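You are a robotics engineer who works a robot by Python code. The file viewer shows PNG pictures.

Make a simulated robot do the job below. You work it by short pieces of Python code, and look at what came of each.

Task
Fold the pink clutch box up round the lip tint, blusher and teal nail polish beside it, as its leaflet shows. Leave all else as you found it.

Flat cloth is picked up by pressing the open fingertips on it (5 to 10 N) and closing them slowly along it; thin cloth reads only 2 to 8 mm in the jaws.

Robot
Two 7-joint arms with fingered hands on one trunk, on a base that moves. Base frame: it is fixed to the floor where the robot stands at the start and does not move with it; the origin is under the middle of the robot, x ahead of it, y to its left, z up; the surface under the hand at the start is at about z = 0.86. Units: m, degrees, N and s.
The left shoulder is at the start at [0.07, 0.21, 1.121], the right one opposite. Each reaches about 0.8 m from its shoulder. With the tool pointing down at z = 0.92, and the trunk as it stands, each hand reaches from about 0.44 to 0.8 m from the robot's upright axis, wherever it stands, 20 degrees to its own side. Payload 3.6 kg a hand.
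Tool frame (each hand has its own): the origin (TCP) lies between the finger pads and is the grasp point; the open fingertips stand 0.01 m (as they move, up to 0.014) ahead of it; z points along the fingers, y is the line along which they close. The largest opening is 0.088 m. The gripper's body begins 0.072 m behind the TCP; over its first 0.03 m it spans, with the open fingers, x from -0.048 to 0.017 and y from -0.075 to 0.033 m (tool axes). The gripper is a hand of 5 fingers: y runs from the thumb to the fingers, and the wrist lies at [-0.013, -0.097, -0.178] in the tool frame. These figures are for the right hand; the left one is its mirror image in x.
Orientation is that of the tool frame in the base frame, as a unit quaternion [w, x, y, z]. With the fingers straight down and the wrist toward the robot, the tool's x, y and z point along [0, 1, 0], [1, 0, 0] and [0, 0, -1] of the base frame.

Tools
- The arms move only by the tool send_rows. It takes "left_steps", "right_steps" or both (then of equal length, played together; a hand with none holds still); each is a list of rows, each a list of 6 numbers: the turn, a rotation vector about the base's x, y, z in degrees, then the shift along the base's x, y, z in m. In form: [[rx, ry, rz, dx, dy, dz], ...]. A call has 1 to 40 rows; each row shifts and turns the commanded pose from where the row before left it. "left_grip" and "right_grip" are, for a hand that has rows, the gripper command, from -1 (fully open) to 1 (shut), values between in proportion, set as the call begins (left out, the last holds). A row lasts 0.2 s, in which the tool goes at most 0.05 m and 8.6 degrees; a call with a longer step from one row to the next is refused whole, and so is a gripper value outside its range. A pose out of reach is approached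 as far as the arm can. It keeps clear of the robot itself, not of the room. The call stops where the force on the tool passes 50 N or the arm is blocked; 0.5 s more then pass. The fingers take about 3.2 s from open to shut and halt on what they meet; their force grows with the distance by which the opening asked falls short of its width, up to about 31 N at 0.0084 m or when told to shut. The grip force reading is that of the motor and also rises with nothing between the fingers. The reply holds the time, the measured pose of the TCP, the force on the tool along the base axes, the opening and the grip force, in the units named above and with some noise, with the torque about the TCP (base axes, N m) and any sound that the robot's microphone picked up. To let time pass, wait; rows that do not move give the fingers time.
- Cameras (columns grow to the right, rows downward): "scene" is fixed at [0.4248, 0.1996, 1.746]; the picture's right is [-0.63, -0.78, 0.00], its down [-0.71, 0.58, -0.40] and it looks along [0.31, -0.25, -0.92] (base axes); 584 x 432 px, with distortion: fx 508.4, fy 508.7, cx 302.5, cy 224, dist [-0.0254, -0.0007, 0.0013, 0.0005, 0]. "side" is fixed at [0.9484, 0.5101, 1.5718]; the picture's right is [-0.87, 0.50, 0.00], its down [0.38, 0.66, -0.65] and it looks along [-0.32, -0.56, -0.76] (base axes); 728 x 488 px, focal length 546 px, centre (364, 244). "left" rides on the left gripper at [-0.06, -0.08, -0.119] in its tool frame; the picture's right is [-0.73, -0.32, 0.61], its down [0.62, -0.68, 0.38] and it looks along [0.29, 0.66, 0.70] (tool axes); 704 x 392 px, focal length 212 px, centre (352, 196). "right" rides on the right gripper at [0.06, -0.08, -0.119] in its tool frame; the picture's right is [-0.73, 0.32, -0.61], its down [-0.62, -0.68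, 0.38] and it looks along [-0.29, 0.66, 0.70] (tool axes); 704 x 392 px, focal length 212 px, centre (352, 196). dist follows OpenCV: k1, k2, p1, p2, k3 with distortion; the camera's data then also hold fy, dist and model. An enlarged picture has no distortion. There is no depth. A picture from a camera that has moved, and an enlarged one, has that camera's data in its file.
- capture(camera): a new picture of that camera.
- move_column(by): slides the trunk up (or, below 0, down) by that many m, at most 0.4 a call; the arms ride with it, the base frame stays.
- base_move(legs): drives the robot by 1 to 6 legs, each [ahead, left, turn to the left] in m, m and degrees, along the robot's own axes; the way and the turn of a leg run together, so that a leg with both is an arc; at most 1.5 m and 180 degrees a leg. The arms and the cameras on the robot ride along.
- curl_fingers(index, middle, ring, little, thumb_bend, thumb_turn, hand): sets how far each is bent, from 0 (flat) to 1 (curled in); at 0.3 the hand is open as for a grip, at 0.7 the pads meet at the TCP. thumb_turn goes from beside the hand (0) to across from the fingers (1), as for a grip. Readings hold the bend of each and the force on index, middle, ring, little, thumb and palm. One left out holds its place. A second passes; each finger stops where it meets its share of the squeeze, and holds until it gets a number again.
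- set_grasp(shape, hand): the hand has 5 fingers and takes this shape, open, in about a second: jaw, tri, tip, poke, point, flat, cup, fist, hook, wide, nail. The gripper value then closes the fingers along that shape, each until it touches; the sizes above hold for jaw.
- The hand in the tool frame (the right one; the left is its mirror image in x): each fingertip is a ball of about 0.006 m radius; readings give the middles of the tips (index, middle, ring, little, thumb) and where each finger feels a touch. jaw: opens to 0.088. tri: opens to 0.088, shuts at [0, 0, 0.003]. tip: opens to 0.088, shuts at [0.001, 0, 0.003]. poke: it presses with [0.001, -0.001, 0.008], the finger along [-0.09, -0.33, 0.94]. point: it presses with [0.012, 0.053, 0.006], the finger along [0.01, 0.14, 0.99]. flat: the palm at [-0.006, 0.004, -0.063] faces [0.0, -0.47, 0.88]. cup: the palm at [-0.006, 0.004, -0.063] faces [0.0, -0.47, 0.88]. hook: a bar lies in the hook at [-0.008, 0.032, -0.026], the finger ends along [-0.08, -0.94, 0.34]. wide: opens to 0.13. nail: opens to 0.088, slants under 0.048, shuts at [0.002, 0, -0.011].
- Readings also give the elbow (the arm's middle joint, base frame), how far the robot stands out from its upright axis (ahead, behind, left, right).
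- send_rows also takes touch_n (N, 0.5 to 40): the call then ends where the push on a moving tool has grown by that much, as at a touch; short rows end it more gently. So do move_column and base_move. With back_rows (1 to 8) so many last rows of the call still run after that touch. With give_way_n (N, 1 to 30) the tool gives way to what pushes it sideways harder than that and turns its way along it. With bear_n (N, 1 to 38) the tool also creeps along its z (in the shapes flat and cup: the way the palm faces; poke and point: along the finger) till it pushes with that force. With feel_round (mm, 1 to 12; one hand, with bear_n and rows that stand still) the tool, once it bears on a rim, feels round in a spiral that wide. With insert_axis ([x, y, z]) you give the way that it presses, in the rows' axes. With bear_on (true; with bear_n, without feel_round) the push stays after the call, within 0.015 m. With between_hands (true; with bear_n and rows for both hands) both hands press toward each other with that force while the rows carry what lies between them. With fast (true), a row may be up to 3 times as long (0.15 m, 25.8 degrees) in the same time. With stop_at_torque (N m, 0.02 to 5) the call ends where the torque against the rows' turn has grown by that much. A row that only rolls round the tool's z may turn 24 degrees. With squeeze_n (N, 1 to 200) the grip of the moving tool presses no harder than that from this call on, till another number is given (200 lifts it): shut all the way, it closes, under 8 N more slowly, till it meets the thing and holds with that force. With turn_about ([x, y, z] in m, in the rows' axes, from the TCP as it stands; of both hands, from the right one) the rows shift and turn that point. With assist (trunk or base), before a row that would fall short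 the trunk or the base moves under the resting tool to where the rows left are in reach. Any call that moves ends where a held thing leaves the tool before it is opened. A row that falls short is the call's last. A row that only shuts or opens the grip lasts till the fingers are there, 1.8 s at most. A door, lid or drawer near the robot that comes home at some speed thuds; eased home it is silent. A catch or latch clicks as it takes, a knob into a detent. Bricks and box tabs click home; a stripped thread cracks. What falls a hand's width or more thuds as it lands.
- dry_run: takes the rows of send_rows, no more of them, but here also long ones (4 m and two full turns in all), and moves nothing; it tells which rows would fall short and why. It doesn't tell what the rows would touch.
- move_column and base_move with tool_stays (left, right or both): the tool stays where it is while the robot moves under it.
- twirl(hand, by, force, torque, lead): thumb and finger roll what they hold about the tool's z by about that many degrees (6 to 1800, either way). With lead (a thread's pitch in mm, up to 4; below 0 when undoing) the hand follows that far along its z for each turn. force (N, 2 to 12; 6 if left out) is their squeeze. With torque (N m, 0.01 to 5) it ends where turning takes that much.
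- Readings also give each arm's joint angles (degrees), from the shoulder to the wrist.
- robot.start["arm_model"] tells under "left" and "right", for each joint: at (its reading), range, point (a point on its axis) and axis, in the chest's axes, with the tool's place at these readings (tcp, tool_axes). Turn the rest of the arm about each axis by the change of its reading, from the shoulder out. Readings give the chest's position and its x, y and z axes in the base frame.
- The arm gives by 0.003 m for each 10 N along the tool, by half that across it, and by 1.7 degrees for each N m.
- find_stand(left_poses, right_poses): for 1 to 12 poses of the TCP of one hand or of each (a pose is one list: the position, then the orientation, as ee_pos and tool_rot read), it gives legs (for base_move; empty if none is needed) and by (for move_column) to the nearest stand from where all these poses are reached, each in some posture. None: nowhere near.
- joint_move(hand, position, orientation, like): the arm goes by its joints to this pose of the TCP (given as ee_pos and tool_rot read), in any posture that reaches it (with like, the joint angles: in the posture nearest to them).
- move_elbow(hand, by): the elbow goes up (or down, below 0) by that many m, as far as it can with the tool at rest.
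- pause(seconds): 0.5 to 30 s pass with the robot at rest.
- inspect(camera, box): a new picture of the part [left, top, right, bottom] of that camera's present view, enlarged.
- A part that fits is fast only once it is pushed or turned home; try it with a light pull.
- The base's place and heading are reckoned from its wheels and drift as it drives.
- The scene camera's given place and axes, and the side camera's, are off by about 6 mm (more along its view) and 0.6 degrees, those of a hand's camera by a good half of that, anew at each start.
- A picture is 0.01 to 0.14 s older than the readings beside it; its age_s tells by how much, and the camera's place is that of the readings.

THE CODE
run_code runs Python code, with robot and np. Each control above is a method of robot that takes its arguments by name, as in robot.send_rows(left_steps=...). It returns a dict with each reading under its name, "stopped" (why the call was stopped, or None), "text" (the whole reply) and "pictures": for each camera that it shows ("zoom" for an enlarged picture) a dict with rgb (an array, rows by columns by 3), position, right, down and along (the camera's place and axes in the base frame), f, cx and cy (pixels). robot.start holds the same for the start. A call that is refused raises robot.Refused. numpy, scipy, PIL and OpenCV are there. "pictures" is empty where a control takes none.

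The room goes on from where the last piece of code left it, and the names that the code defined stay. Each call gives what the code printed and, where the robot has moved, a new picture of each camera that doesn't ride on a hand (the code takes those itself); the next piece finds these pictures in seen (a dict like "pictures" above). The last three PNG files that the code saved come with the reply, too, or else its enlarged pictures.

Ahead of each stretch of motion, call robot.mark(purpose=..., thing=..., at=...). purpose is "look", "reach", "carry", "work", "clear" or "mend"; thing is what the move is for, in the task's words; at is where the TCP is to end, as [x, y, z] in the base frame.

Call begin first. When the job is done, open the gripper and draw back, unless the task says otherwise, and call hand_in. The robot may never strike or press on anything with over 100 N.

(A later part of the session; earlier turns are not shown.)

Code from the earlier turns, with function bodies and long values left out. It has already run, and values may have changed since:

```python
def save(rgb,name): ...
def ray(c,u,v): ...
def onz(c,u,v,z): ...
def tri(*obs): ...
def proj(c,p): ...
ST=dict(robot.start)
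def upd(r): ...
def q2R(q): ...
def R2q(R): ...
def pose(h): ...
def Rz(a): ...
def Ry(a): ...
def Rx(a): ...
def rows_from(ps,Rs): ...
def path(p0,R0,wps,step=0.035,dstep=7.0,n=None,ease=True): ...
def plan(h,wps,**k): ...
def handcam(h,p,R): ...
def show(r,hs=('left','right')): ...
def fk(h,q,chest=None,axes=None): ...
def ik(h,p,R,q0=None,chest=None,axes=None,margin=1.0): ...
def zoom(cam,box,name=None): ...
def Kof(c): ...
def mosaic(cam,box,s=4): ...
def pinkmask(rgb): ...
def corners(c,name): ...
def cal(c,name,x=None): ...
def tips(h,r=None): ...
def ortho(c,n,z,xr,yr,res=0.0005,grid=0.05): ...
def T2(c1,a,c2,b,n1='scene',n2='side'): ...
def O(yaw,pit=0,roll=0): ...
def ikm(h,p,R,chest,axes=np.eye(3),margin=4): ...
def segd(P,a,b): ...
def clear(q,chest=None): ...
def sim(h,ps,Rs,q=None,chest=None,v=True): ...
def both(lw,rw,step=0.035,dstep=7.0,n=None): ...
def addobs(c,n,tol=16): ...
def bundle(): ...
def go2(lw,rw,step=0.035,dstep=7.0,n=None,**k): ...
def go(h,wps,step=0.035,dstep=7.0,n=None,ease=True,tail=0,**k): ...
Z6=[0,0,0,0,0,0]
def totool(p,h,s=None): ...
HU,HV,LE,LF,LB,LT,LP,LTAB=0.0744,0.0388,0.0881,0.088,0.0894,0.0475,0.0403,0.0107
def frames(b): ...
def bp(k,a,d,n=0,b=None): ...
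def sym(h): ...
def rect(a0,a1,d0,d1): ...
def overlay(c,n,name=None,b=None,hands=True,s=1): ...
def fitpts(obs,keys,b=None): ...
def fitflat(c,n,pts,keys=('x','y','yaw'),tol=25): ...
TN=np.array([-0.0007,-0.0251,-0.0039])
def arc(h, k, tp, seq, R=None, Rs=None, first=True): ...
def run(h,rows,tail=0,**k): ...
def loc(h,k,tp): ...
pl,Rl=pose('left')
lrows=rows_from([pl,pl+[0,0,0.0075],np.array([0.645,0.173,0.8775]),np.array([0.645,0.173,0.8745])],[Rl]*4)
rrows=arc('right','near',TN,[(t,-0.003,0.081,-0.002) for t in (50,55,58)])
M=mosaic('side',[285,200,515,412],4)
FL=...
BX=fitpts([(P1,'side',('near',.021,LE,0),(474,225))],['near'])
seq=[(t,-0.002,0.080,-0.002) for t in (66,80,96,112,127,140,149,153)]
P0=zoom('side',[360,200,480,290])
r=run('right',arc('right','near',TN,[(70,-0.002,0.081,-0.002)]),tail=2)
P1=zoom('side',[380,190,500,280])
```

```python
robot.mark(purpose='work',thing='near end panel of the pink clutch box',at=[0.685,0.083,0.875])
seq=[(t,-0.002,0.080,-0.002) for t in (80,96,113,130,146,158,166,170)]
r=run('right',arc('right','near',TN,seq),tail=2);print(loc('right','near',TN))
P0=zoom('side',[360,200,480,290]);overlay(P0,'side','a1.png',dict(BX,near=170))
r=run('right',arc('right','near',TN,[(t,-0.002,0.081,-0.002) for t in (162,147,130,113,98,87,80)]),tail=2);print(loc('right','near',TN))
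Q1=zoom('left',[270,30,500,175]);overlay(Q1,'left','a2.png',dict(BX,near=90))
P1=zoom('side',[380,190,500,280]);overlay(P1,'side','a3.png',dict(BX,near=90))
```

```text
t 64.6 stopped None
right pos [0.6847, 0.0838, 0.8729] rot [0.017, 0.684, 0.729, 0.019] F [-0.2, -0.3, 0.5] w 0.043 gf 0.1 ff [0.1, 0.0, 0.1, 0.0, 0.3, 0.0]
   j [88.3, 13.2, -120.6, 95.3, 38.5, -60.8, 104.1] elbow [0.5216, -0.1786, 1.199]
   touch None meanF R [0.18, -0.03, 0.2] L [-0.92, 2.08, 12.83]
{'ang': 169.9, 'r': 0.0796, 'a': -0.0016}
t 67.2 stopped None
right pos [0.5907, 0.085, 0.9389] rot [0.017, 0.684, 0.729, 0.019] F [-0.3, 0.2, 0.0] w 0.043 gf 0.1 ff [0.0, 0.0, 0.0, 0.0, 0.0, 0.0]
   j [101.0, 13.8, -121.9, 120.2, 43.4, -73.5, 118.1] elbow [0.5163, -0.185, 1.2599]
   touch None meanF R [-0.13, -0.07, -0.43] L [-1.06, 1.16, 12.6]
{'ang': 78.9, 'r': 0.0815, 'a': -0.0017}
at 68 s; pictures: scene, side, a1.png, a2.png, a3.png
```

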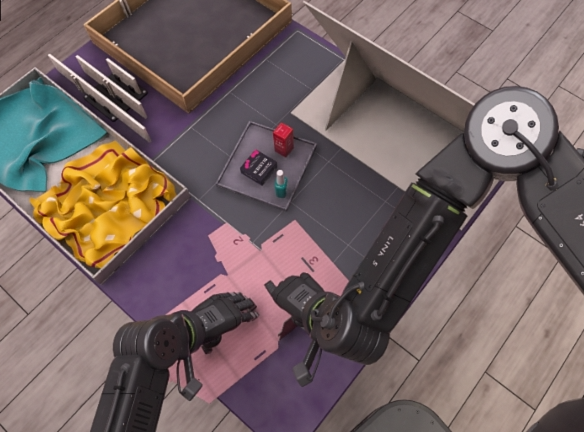

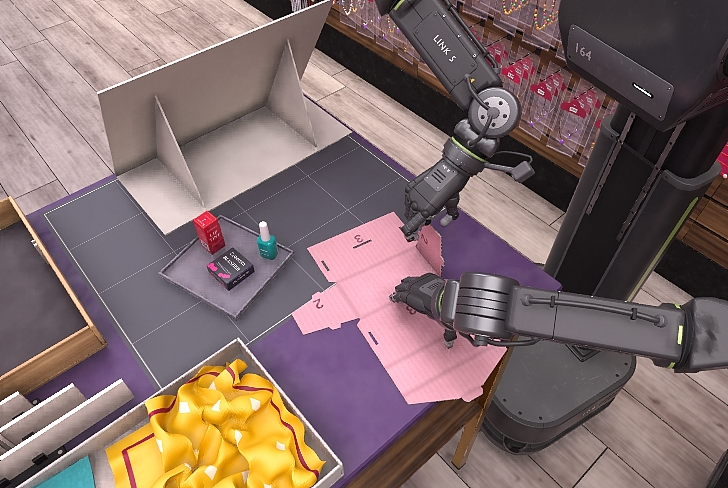

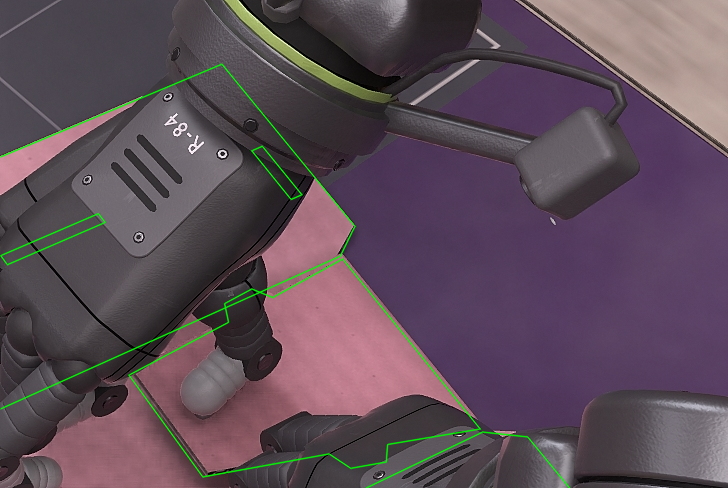

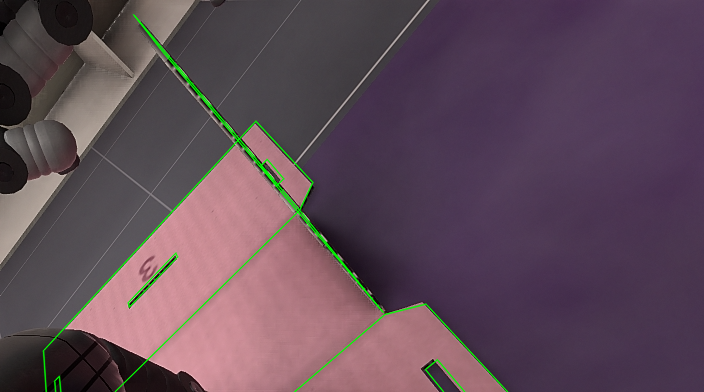

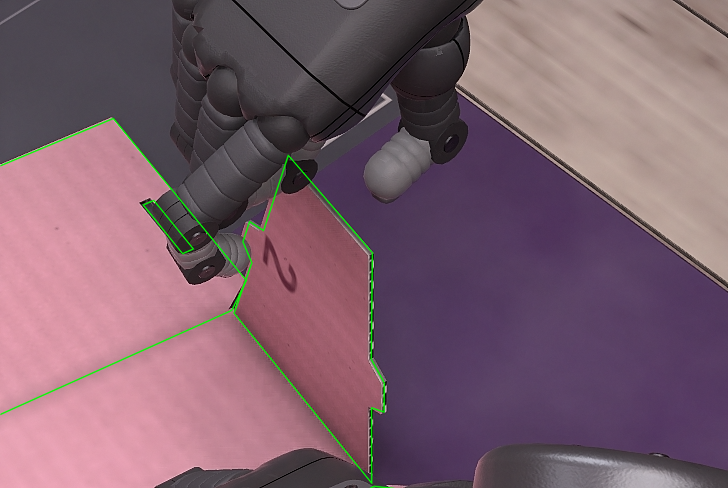

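```python
Q1=zoom('left',[300,30,470,140],'a1.png')
P1=zoom('side',[405,205,470,280]);overlay(P1,'side','a2.png',dict(BX,near=91),s=2)
TI=np.array([0.0,0.0235,-0.0042])
print(bp('far',0,LE),ST['chest position'])
for yaw,pit in ((0,3),(10,3),(20,3)):
    R=O(yaw,pit);p=bp('far',0,LE+0.005)-R.apply(TI)
    p0,R0=pose('right')
    wps=[(p0+[0.003,0,0.022],R0),([0.70,0.075,0.965],O(yaw/2,0)),(p+[-0.01,0,0.03],R),(p+[0,0,0.002],R)]
    print(p,robot.dry_run(right_steps=plan('right',wps))['text']);sim('right',*path(p0,R0,wps))
```

```text
[0.8181 0.0811 0.8615] [0.1506, 0.0779, 1.2202]
[0.7994 0.081  0.8585] every row is in reach
right fingertips at the last pose, as now bent (base frame): [[0.827, 0.081, 0.87], [0.798, 0.073, 0.9], [0.795, 0.06, 0.907], [0.795, 0.05, 0.913], [0.771, 0.08, 0.873]]
right maxerr 0.0 clear 0.19 q [  83.    1. -119.   52.   67.  -45.   72.] elbow [ 0.52  -0.112  1.17 ]
[0.7998 0.0769 0.8585] every row is in reach
right fingertips at the last pose, as now bent (base frame): [[0.827, 0.082, 0.87], [0.799, 0.068, 0.9], [0.799, 0.055, 0.907], [0.801, 0.045, 0.913], [0.772, 0.072, 0.873]]
right maxerr 0.0 clear 0.183 q [  84.    3. -120.   53.   71.  -39.   60.] elbow [ 0.521 -0.126  1.173]
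[0.8008 0.0729 0.8585] every row is in reach
right fingertips at the last pose, as now bent (base frame): [[0.827, 0.083, 0.87], [0.802, 0.065, 0.9], [0.804, 0.052, 0.907], [0.808, 0.042, 0.913], [0.774, 0.063, 0.873]]
right maxerr 0.0 clear 0.176 q [  83.    5. -119.   53.   78.  -34.   44.] elbow [ 0.521 -0.137  1.172]
at 73 s; pictures: scene, side, a1.png, a2.png
```

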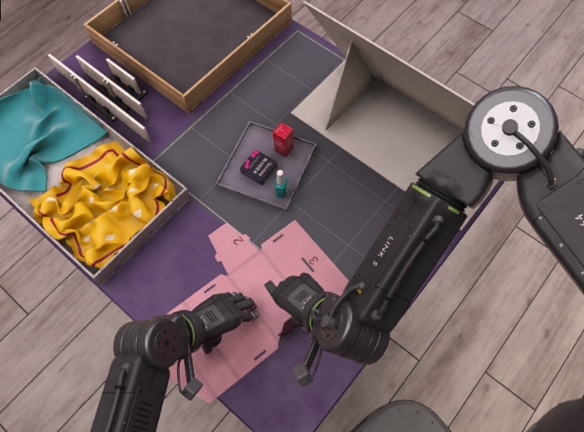

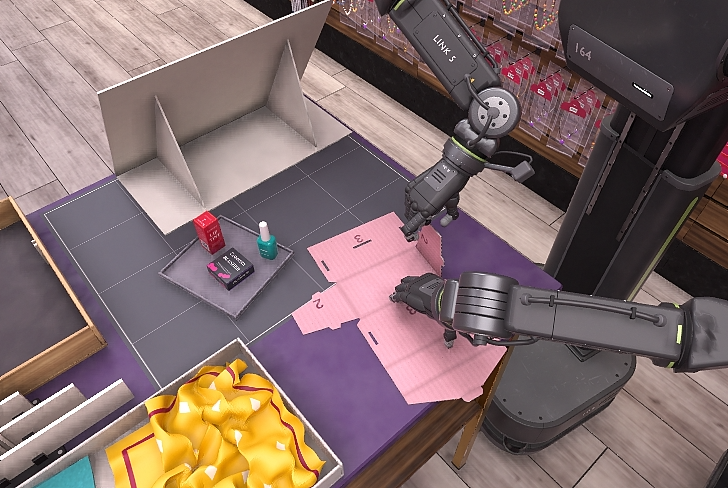

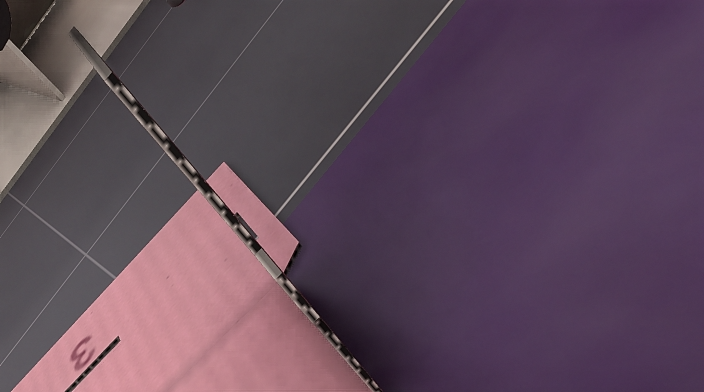

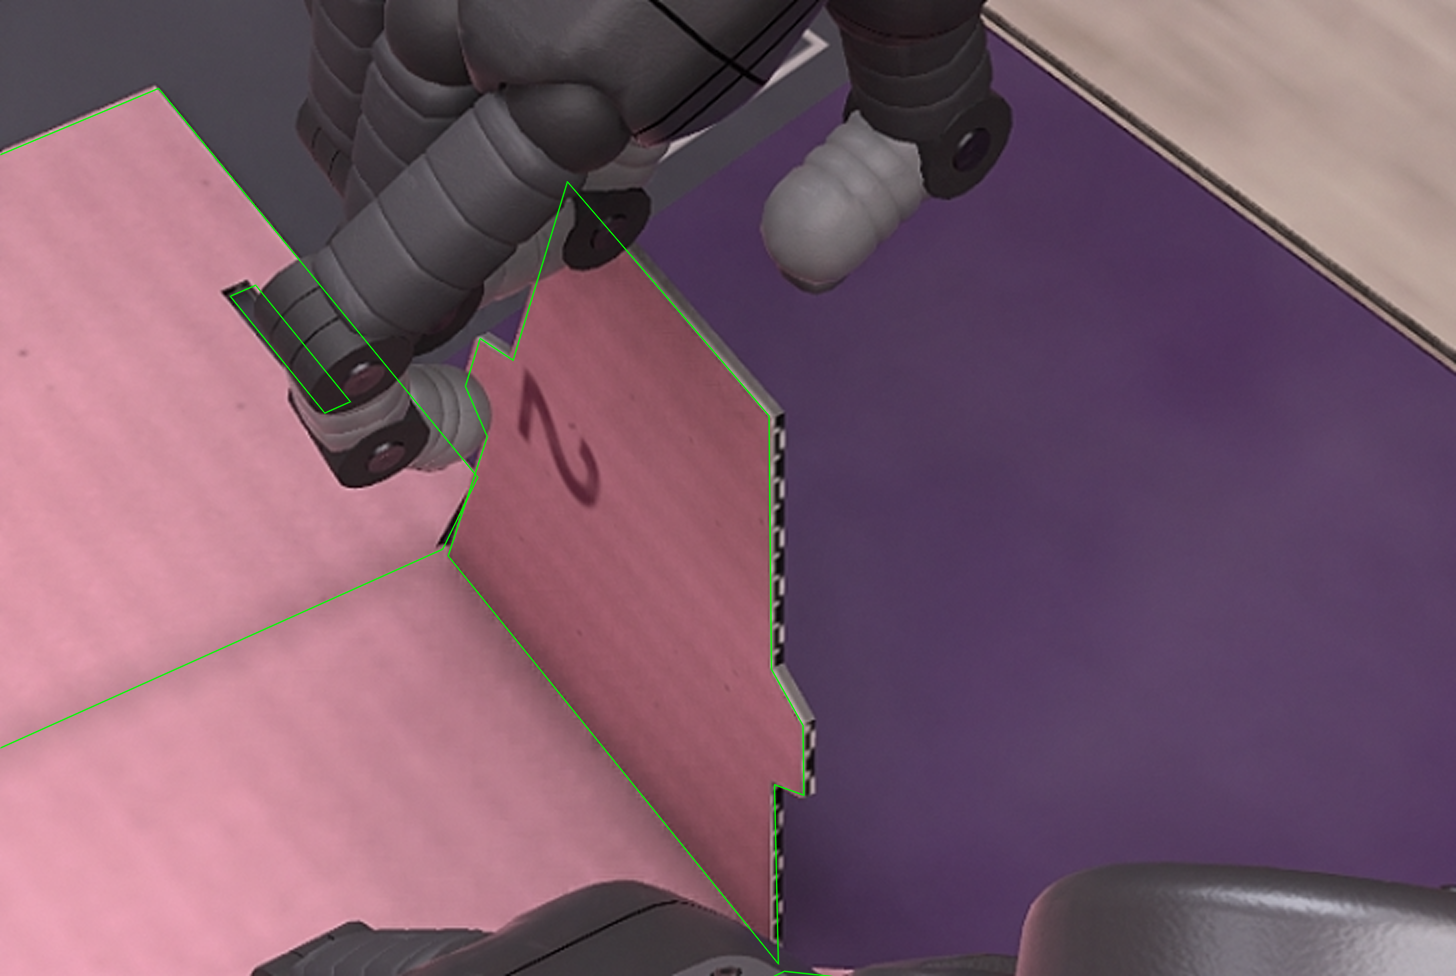

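```python
BX['near']=90.7
R=O(8,3);p=bp('far',-0.004,LE+0.0035)-R.apply(TI)
robot.mark(purpose='reach',thing='far end panel of the pink clutch box',at=list(map(float,p)))
p0,R0=pose('right')
wps=[(p0+[0.003,0,0.024],R0),([0.70,0.072,0.965],O(6,0)),(p+[-0.008,0,0.03],R),(p+[0,0,0.0005],R)]
r=go('right',wps,step=0.028,tail=1)
r=run('right',[Z6]*4,bear_n=3);print(loc('right','far',TI),r['right_fingertips'])
P1=zoom('side',[260,270,380,350]);overlay(P1,'side','a1.png');Q2=zoom('right',[320,160,430,240],'a2.png')
```

```text
t 76.2 stopped None
right pos [0.7971, 0.0729, 0.86] rot [-0.015, 0.653, 0.757, -0.02] F [-0.7, -1.2, 1.3] w 0.043 gf 0.1 ff [0.0, 0.1, 0.1, 0.0, 0.0, 0.0]
   j [83.4, 5.4, -117.3, 57.4, 65.1, -42.0, 64.5] elbow [0.5226, -0.1359, 1.1697]
t 77.6 stopped None
right pos [0.7975, 0.0739, 0.8566] rot [-0.015, 0.653, 0.757, -0.019] F [0.5, 0.7, 2.8] w 0.0436 gf 0.0 ff [2.0, 0.1, 0.0, 0.1, 0.1, 0.0]
   j [82.9, 5.2, -117.3, 56.9, 64.7, -41.6, 64.6] elbow [0.5225, -0.138, 1.1687]
   touch [[0.0019, 0.027, -0.0042], None, None, None, None] meanF R [0.26, 0.04, 0.53] L [-0.83, 2.42, 11.59]
{'ang': -1.2, 'r': 0.091, 'a': -0.0037} [[0.0003, 0.0281, -0.0114], [-0.008, -0.0027, -0.0393], [-0.0203, -0.0061, -0.0464], [-0.0312, -0.0057, -0.0516], [0.0005, -0.0278, -0.0106]]
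at 78 s; pictures: scene, side, a1.png, a2.png
```

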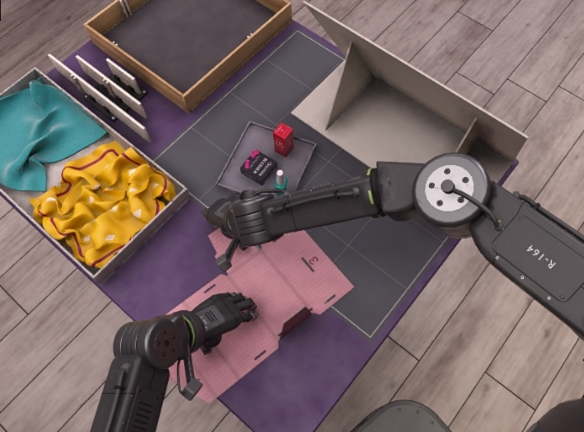

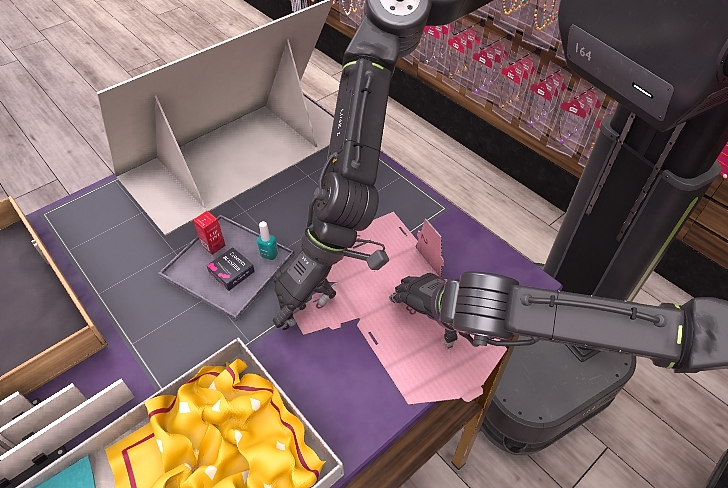

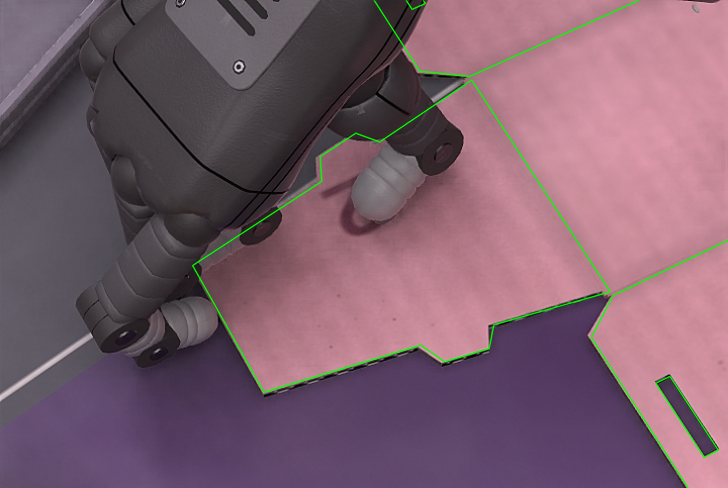

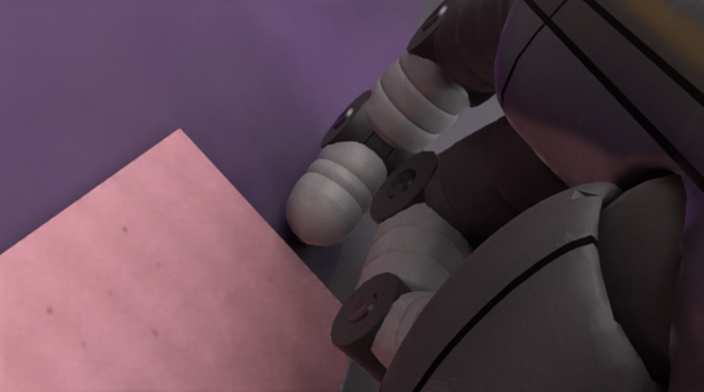

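```python
TI=np.array([0.0003,0.025,-0.0042])
robot.mark(purpose='work',thing='far end panel of the pink clutch box',at=[0.635,0.056,0.873])
r=run('right',[[0,0,0,-0.0016,0,0]]*5+[Z6],bear_n=3);print(loc('right','far',TI))
Q2=zoom('right',[320,160,430,240],'a2.png')
th=np.radians([0,3,7,12,18]);rad=np.array([0.0875,0.087,0.0868,0.0867,0.0867])
pp=np.c_[rad*np.cos(th),0*th,rad*np.sin(th)]
r=run('right',[[0,0,0,*map(float,d)] for d in np.diff(pp,axis=0)],tail=2);print(loc('right','far',TI))
P1=zoom('side',[260,260,380,340]);overlay(P1,'side','a1.png',dict(BX,far=18));Q3=zoom('right',[320,160,430,240],'a3.png')
```

```text
t 80.3 stopped None
right pos [0.7907, 0.073, 0.8588] rot [-0.013, 0.653, 0.757, -0.017] F [4.1, -0.3, 4.1] w 0.0461 gf 0.0 ff [5.0, 0.0, 0.1, 0.0, 0.0, 0.1]
   j [83.6, 6.3, -117.5, 60.2, 62.6, -42.4, 67.5] elbow [0.5215, -0.144, 1.1706]
   touch [[0.0007, 0.0281, -0.0048], None, None, None, None] meanF R None L None
{'ang': 0.3, 'r': 0.0856, 'a': -0.0041}
t 82.4 stopped None
right pos [0.7856, 0.0726, 0.8837] rot [-0.013, 0.656, 0.755, -0.019] F [8.0, -2.5, 1.4] w 0.0443 gf 0.1 ff [7.7, 0.0, 0.1, 0.0, 0.1, 0.0]
   j [86.8, 8.6, -116.3, 65.6, 62.6, -45.6, 68.7] elbow [0.5242, -0.1544, 1.1882]
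   touch [[0.003, 0.0265, -0.0041], None, None, None, None] meanF R [6.3, -2.54, 1.48] L [-3.15, 1.28, 11.73]
{'ang': 17.4, 'r': 0.0844, 'a': -0.0048}
at 83 s; pictures: scene, side, a2.png, a1.png, a3.png
```

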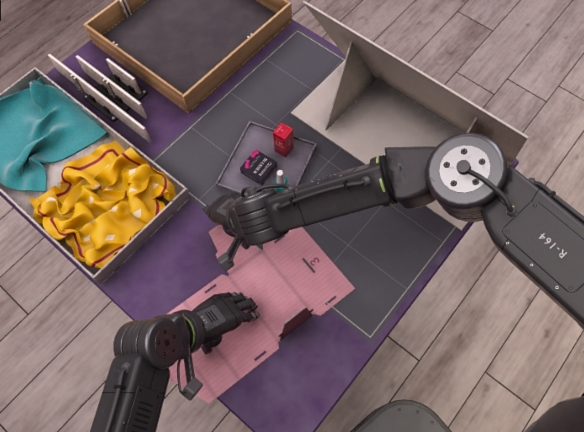

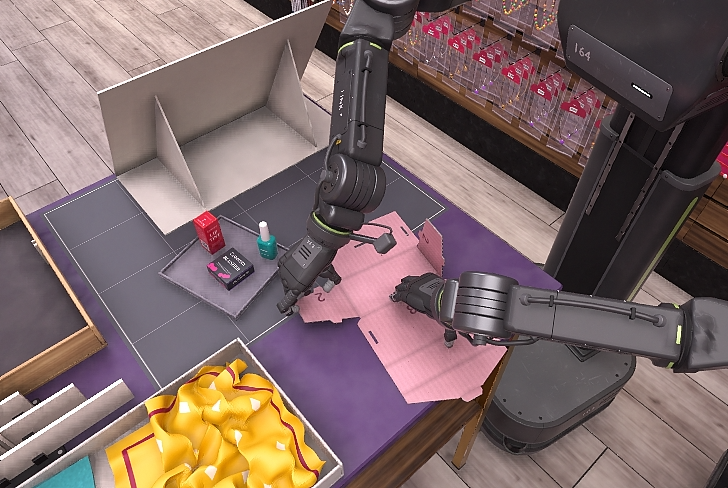

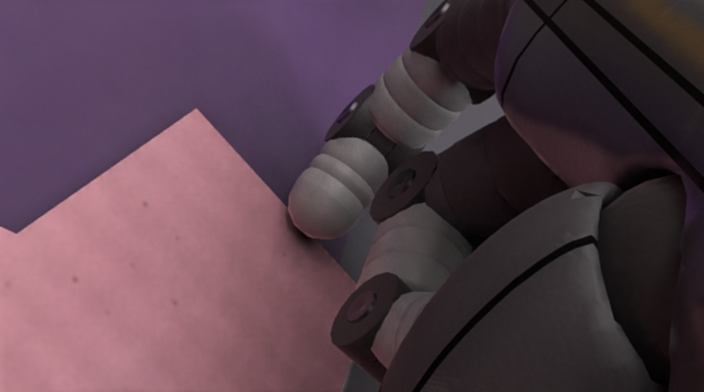

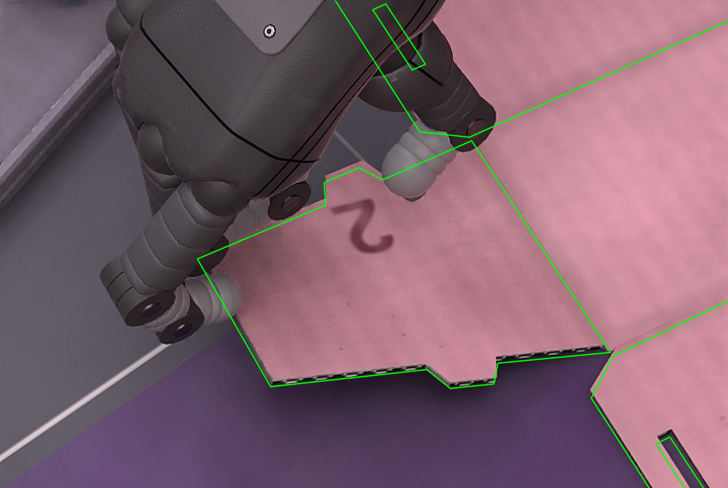

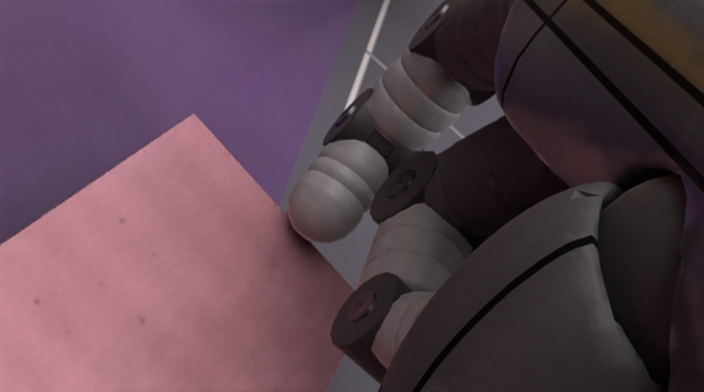

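```python
M=mosaic('side',[285,200,515,412],4)
FL2=[('front',-.085,LF,0),('flap',.085,.0135,0),('back',.085,.008,0),('flap',.0218,LP,0)]
BX=fitflat(M,'side',FL2);print(loc('right','far',TI))
ts=(24,32,42,53,64,75,86,97,107)
seq=[(t,-0.005,np.interp(t,[18,60,90,107],[.0865,.0862,.0855,.084]),-0.0012) for t in ts]
r=run('right',arc('right','far',TI,seq,Rs=[O(np.interp(t,[18,60,107],[8,10,22]),3) for t in ts]),tail=1);print(loc('right','far',TI))
P1=zoom('side',[300,210,420,330]);overlay(P1,'side','a1.png',dict(BX,far=107));Q3=zoom('right',[300,150,430,260],'a3.png')
ts=(118,130,141,151,159,165,168.5)
seq=[(t,-0.008,np.interp(t,[107,125],[.084,.080]),-0.002) for t in ts];Rs=[O(np.interp(t,[107,159],[22,50]),3) for t in ts]
rows=arc('right','far',TI,seq,Rs=Rs)
ps=[bp('far',a,d,n,dict(BX,far=t))-R.apply(TI) for (t,a,d,n),R in zip(seq,Rs)];sim('right',ps,Rs);print(robot.dry_run(right_steps=rows)['text'])
```

```text
{'x': 0.654, 'y': 0.0828, 'yaw': -1.1481} res [-0.1  0.2  0.3  0.2  1.3  0.9 -1.5 -0.8]
{'ang': 17.1, 'r': 0.086, 'a': -0.0032}
t 89.2 stopped None
right pos [0.6792, 0.0665, 0.9402] rot [-0.016, 0.559, 0.829, -0.022] F [-0.4, 0.5, -0.3] w 0.0433 gf 0.0 ff [0.1, 0.0, 0.1, 0.0, 0.1, 0.0]
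   j [97.6, 22.6, -116.9, 101.2, 56.2, -49.7, 74.3] elbow [0.5129, -0.2256, 1.2471]
   touch None meanF R None L None
{'ang': 107.6, 'r': 0.0855, 'a': -0.0056}
right maxerr 0.0 clear 0.121 q [  94.   26. -125.  103.   55.  -29.   50.] elbow [ 0.502 -0.247  1.222]
every row is in reach
right fingertips at the last pose, as now bent (base frame): [[0.653, 0.079, 0.885], [0.64, 0.051, 0.914], [0.649, 0.041, 0.922], [0.657, 0.034, 0.928], [0.617, 0.036, 0.888]]
at 91 s; pictures: scene, side, a1.png, a3.png
```

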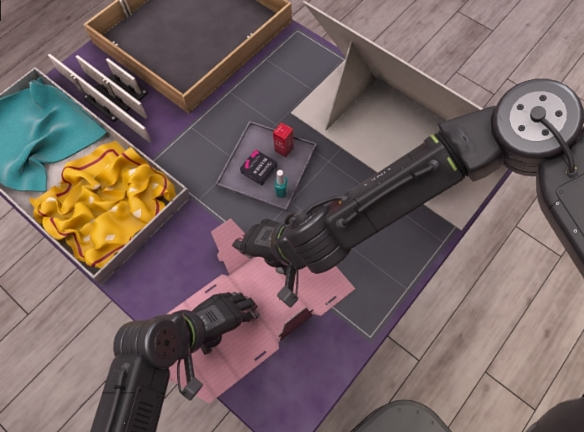

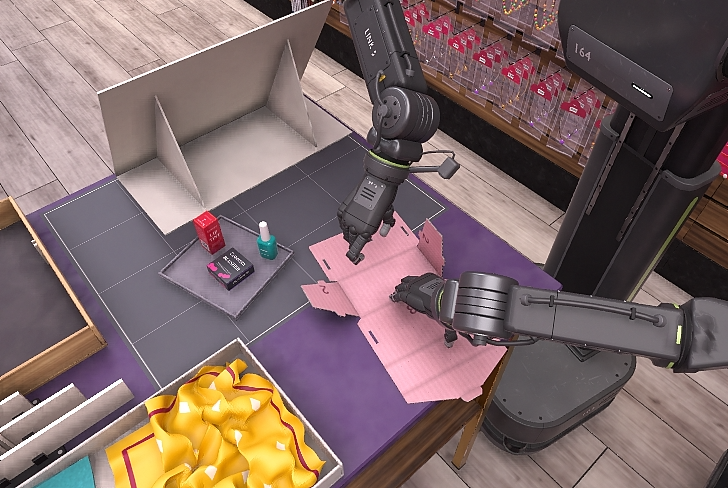

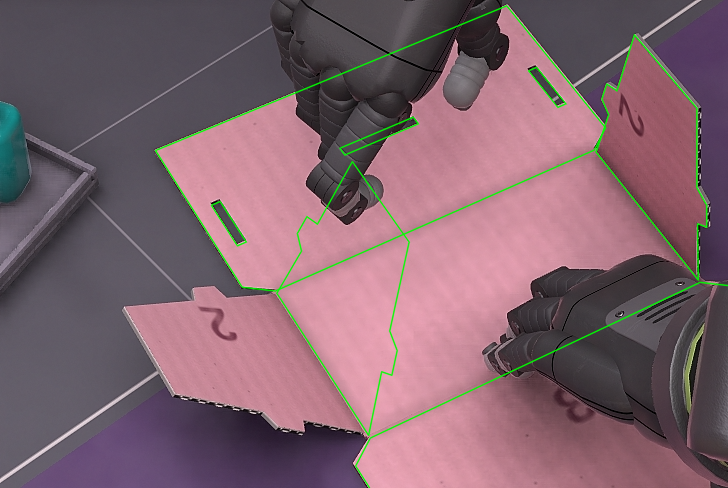

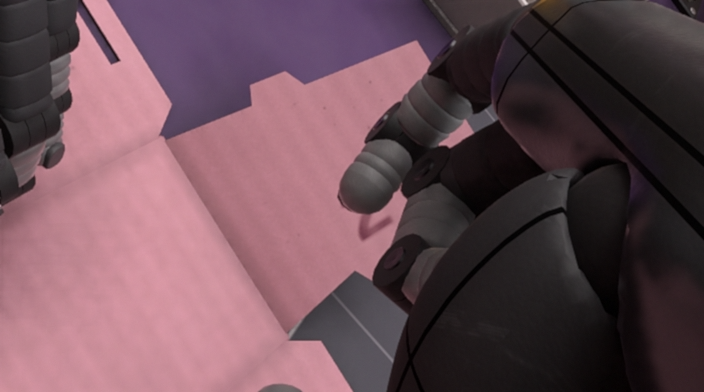

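```python
BX['far']=40;BX=fitpts([(P1,'side',('far',.021,LE,0),(176,393)),(P1,'side',('far',-.021,LE,0),(124,306))],['far'])
TB=np.array([0.0002,0.0482,0.0016])
robot.mark(purpose='mend',thing='far end panel of the pink clutch box',at=[0.625,0.038,0.884])
def farball(t,a=-0.005):
    b=dict(BX,far=t)
    return bp('far',a,LE,-0.0015,b)+[0.006,0,-0.012] if t<90 else bp('far',a,LE-0.012,-0.0075,b)
t0=BX['far'];R=O(20,3);p=farball(t0)+[0.004,0,0]-R.apply(TB)
r=go('right',[([0.72,0.062,0.955],R),(p+[0.002,0,0.026],R),(p,R)],n=8,tail=1,right_grip=-1);print(r['right_fingertips'],tips('right')[0])
P1=zoom('side',[260,230,380,340]);overlay(P1,'side','a1.png');Q3=zoom('right',[300,150,430,260],'a3.png')
```

```text
{'far': 39.9057} res [-0.4 -0.4  1.1  0.9]
t 93.2 stopped None
right pos [0.7625, 0.0578, 0.9081] rot [-0.018, 0.574, 0.819, -0.021] F [2.0, 0.0, 0.7] w 0.086 gf 0.1 ff [1.5, 0.1, 0.0, 0.0, 0.0, 0.1]
   j [91.1, 16.2, -116.8, 76.9, 65.8, -41.0, 58.4] elbow [0.5205, -0.1958, 1.2143]
[[-0.0005, 0.0482, 0.0017], [-0.008, -0.0027, -0.0393], [-0.0203, -0.0061, -0.0464], [-0.0312, -0.0057, -0.0516], [-0.0002, -0.051, 0.0007]] [0.8078 0.0737 0.9037]
at 94 s; pictures: scene, side, a1.png, a3.png
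```

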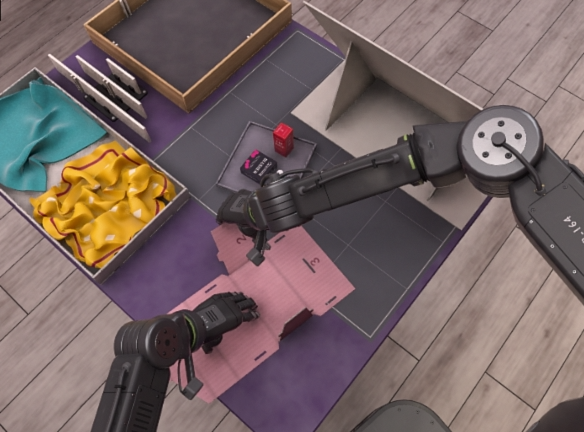

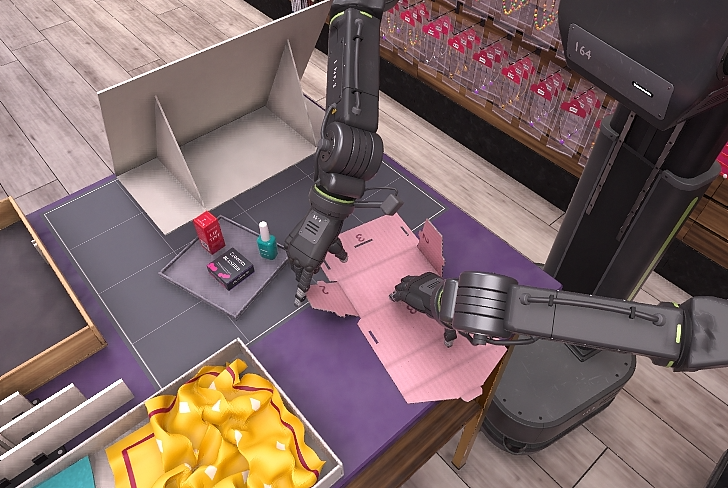

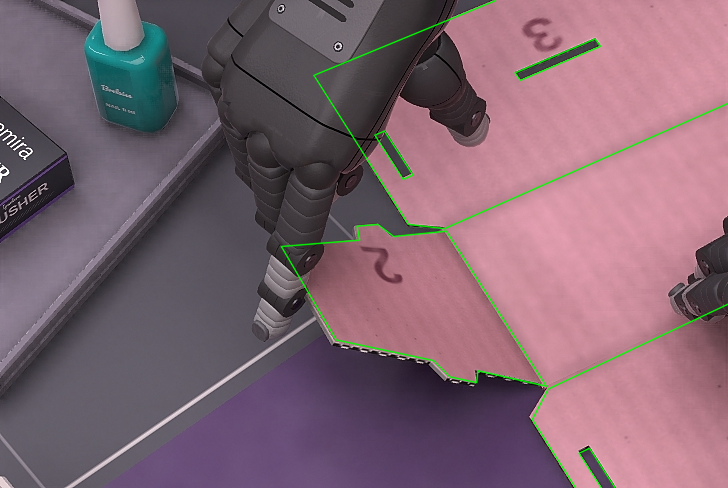

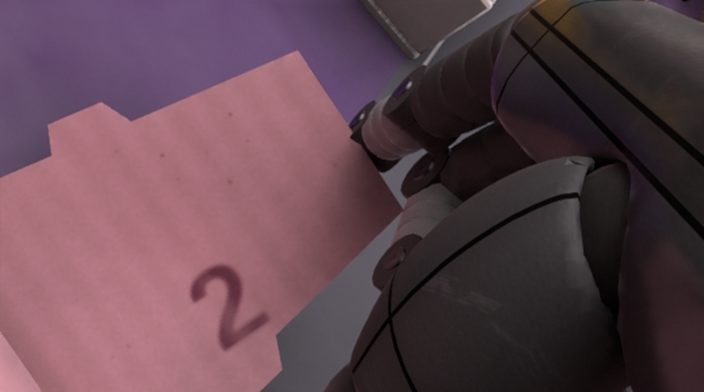

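```python
def farball(t,a=-0.007):
    b=dict(BX,far=t);w=np.clip((t-90)/30,0,1)
    return (1-w)*(bp('far',a,LE,-0.0015,b)+[0.0105,0,-0.012])+w*bp('far',a,LE-0.014,-0.0075,b)
robot.mark(purpose='work',thing='far end panel of the pink clutch box',at=[0.625,0.038,0.884])
ts=(46,56,69,83,97,111,125,138,149,158,164,166)
p0,R0=pose('right');Rs=[O(np.interp(t,[40,70,130,160],[20,24,48,52]),3) for t in ts];ps=[farball(t)-R.apply(TB) for t,R in zip(ts,Rs)]
sim('right',ps,Rs)
r=run('right',rows_from([p0]+ps,[R0]+Rs),tail=2);print(loc('right','far',TB))
P0=zoom('side',[325,230,445,320]);overlay(P0,'side','a1.png',dict(BX,far=166),s=1.5)
Q0=zoom('right',[230,120,400,260]);overlay(Q0,'right','a2.png',dict(BX,far=166),s=1.5)
```

```text
right maxerr 0.0 clear 0.109 q [  93.   31. -122.  106.   59.  -31.   42.] elbow [ 0.492 -0.273  1.222]
t 97.8 stopped None
right pos [0.6297, 0.0385, 0.8913] rot [-0.006, 0.327, 0.945, -0.024] F [0.4, 1.3, 0.7] w 0.0865 gf 0.0 ff [0.2, 0.0, 0.1, 0.0, 0.0, 0.0]
   j [94.3, 31.2, -122.7, 106.8, 57.3, -30.8, 43.6] elbow [0.4937, -0.2719, 1.2243]
   touch None meanF R [0.21, 0.13, 0.51] L [-1.58, -0.33, 12.55]
{'ang': 159.5, 'r': 0.0737, 'a': -0.0063}
at 99 s; pictures: scene, side, a1.png, a2.png
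```

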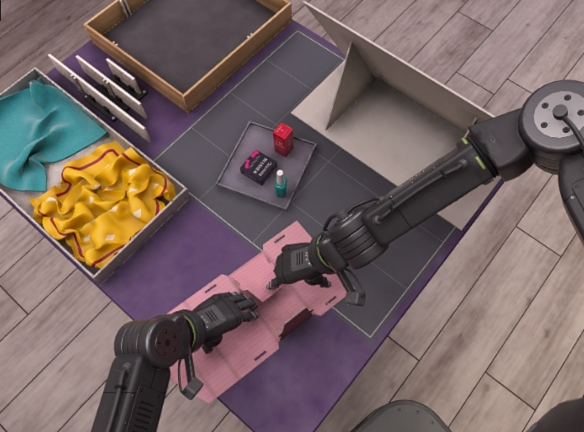

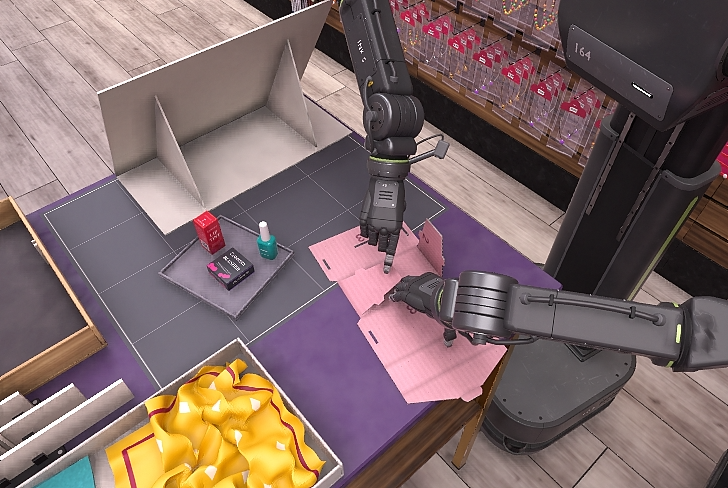

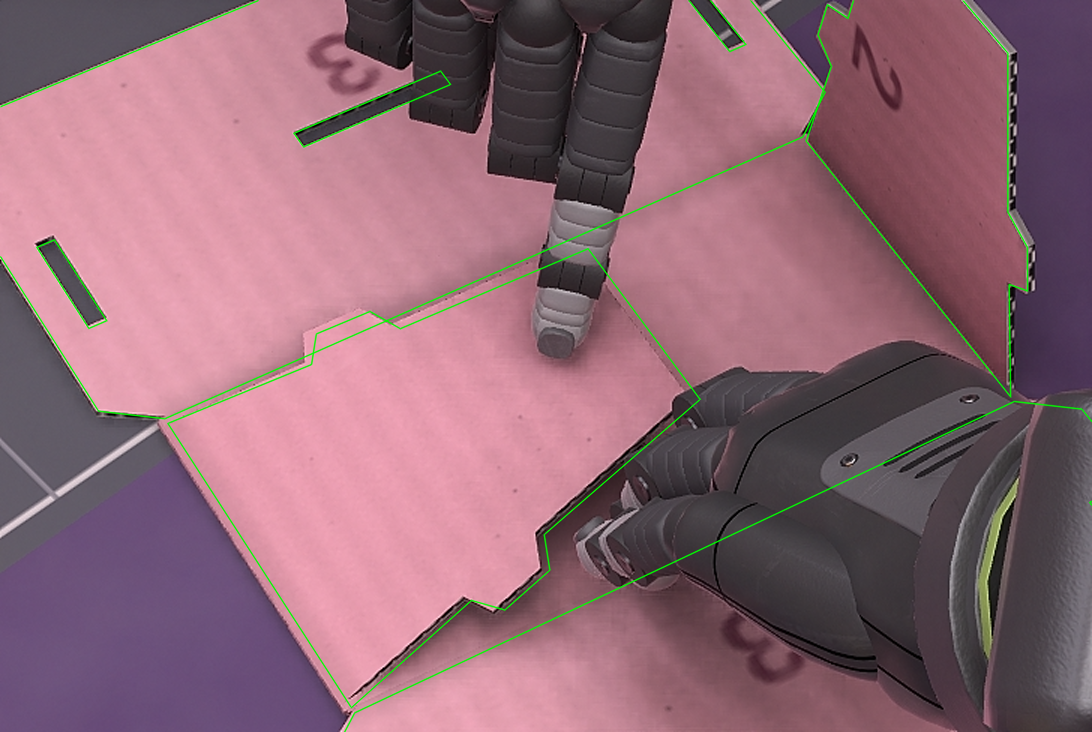

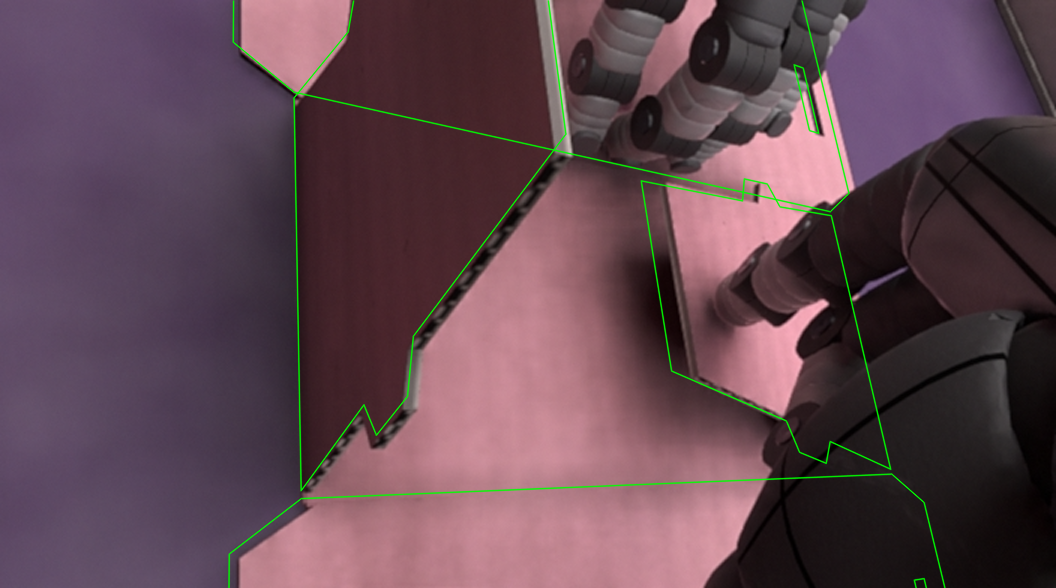

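```python
p0,R0=pose('right')
r=run('right',[[0,0,0,-0.0012,0,-0.004],[0,0,0,-0.0005,0,-0.0015]],tail=2);print(loc('right','far',TB))
ts=(162,148,132,116,102,92,87)
p0,R0=pose('right');Rs=[O(np.interp(t,[87,130,160],[36,48,52]),3) for t in ts];ps=[farball(t)+[0,0,0.004*(t<100)]-R.apply(TB) for t,R in zip(ts,Rs)]
r=run('right',rows_from([p0]+ps,[R0]+Rs),tail=2);print(loc('right','far',TB))
P0=zoom('side',[300,245,400,325]);overlay(P0,'side','a1.png',dict(BX,far=90),s=1.5)
Q0=zoom('right',[290,130,420,260]);overlay(Q0,'right','a2.png',dict(BX,far=90),s=1.5)
```

```text
t 101.6 stopped None
right pos [0.6279, 0.038, 0.883] rot [-0.004, 0.326, 0.945, -0.024] F [-0.2, 0.4, 0.7] w 0.0865 gf 0.1 ff [0.2, 0.0, 0.0, 0.1, 0.0, 0.0]
   j [93.1, 31.2, -122.6, 106.4, 55.9, -30.7, 44.1] elbow [0.4922, -0.27, 1.2167]
   touch None meanF R [0.19, -0.11, 0.34] L [-0.7, 1.31, 13.03]
{'ang': 166.1, 'r': 0.073, 'a': -0.0068}
t 104.2 stopped None
right pos [0.7051, 0.0461, 0.9468] rot [-0.014, 0.453, 0.891, -0.026] F [-0.3, 1.0, -0.2] w 0.0864 gf 0.1 ff [0.0, 0.0, 0.1, 0.1, 0.0, 0.0]
   j [100.1, 25.2, -119.9, 94.8, 71.2, -36.7, 46.4] elbow [0.5047, -0.2402, 1.2543]
   touch None meanF R [0.41, -0.13, -0.05] L [0.15, 1.52, 11.19]
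{'ang': 79.1, 'r': 0.0823, 'a': -0.0064}
at 105 s; pictures: scene, side, a1.png, a2.png
```

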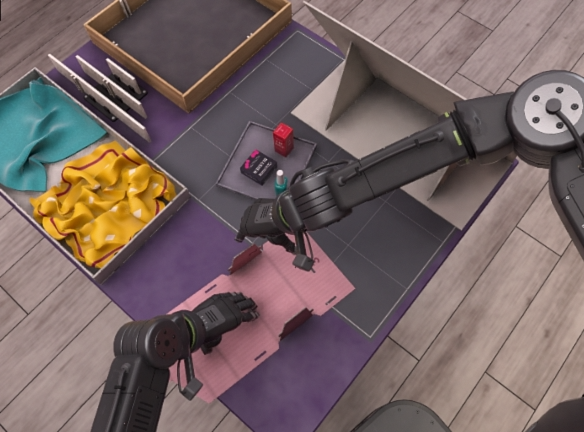

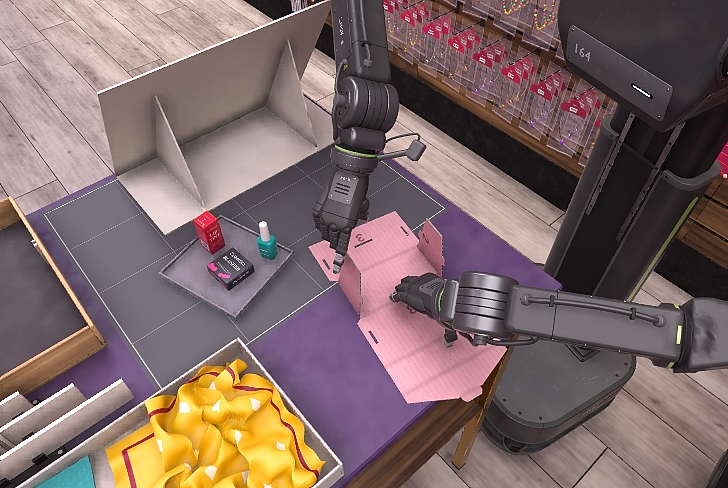

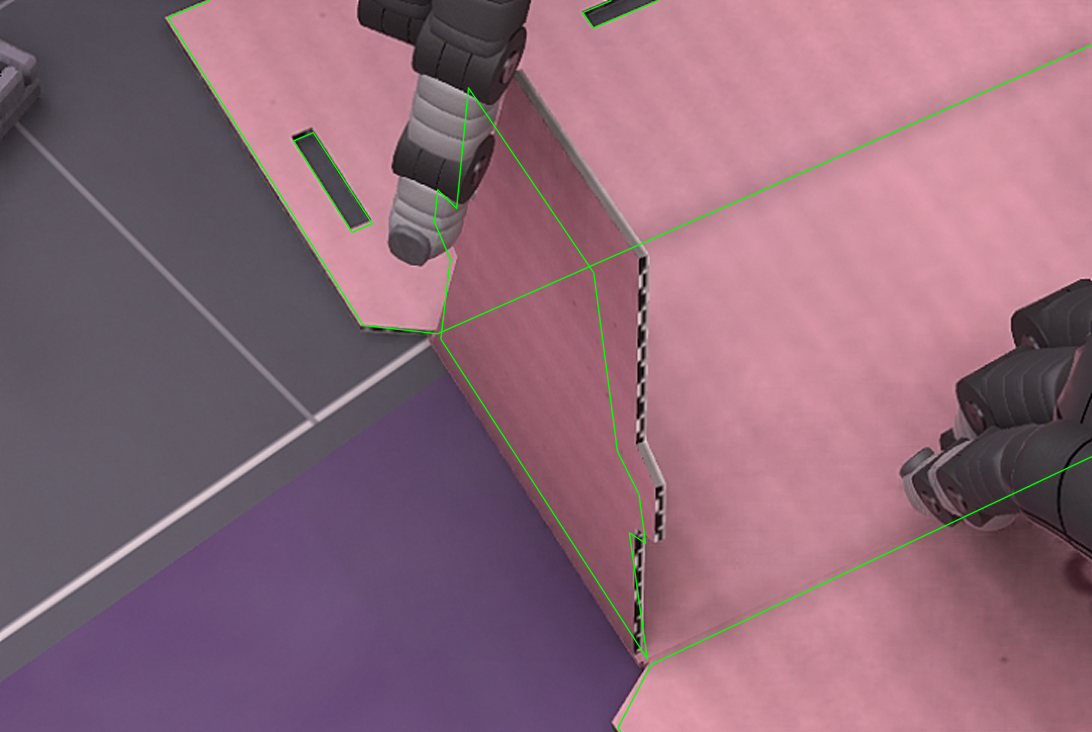

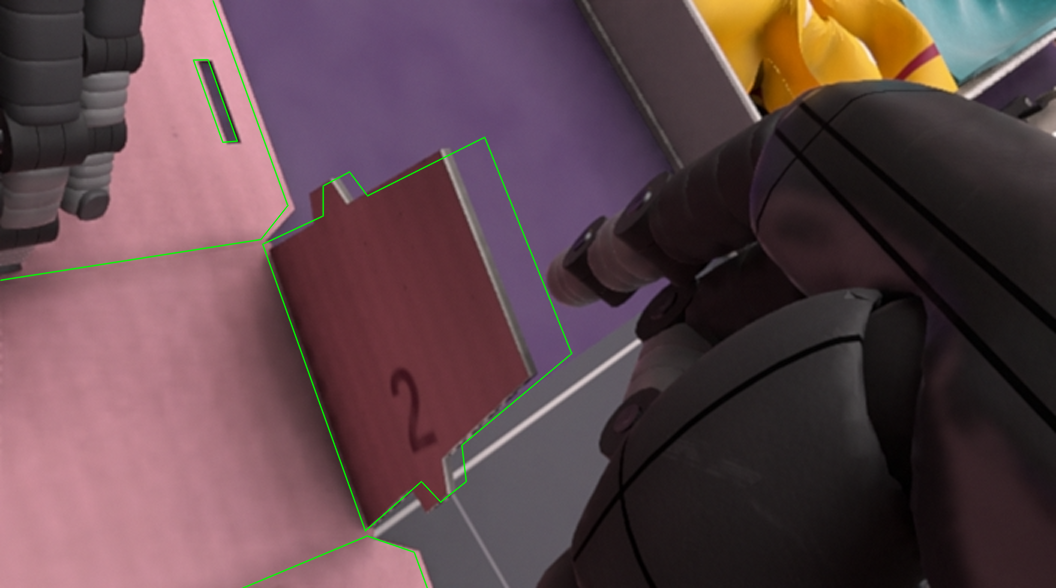

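```python
BX['far']=96;BX=fitpts([(P0,'side',('far',.021,LE,0),(648/1.5,255/1.5)),(P0,'side',('far',-.021,LE,0),(523/1.5,70/1.5))],['far'])
P1=zoom('side',[300,245,400,325]);overlay(P1,'side','a1.png',s=1.5)
print(totool(bp('far',-.021,LE),'right'),totool(bp('far',.021,LE),'right'))
```

```text
{'far': 96.2145} res [-0.5 -3.  -1.3 -2. ]
[ 0.0038  0.0191 -0.0034] [ 0.0372  0.0444 -0.0049]
at 107 s; pictures: a1.png
```

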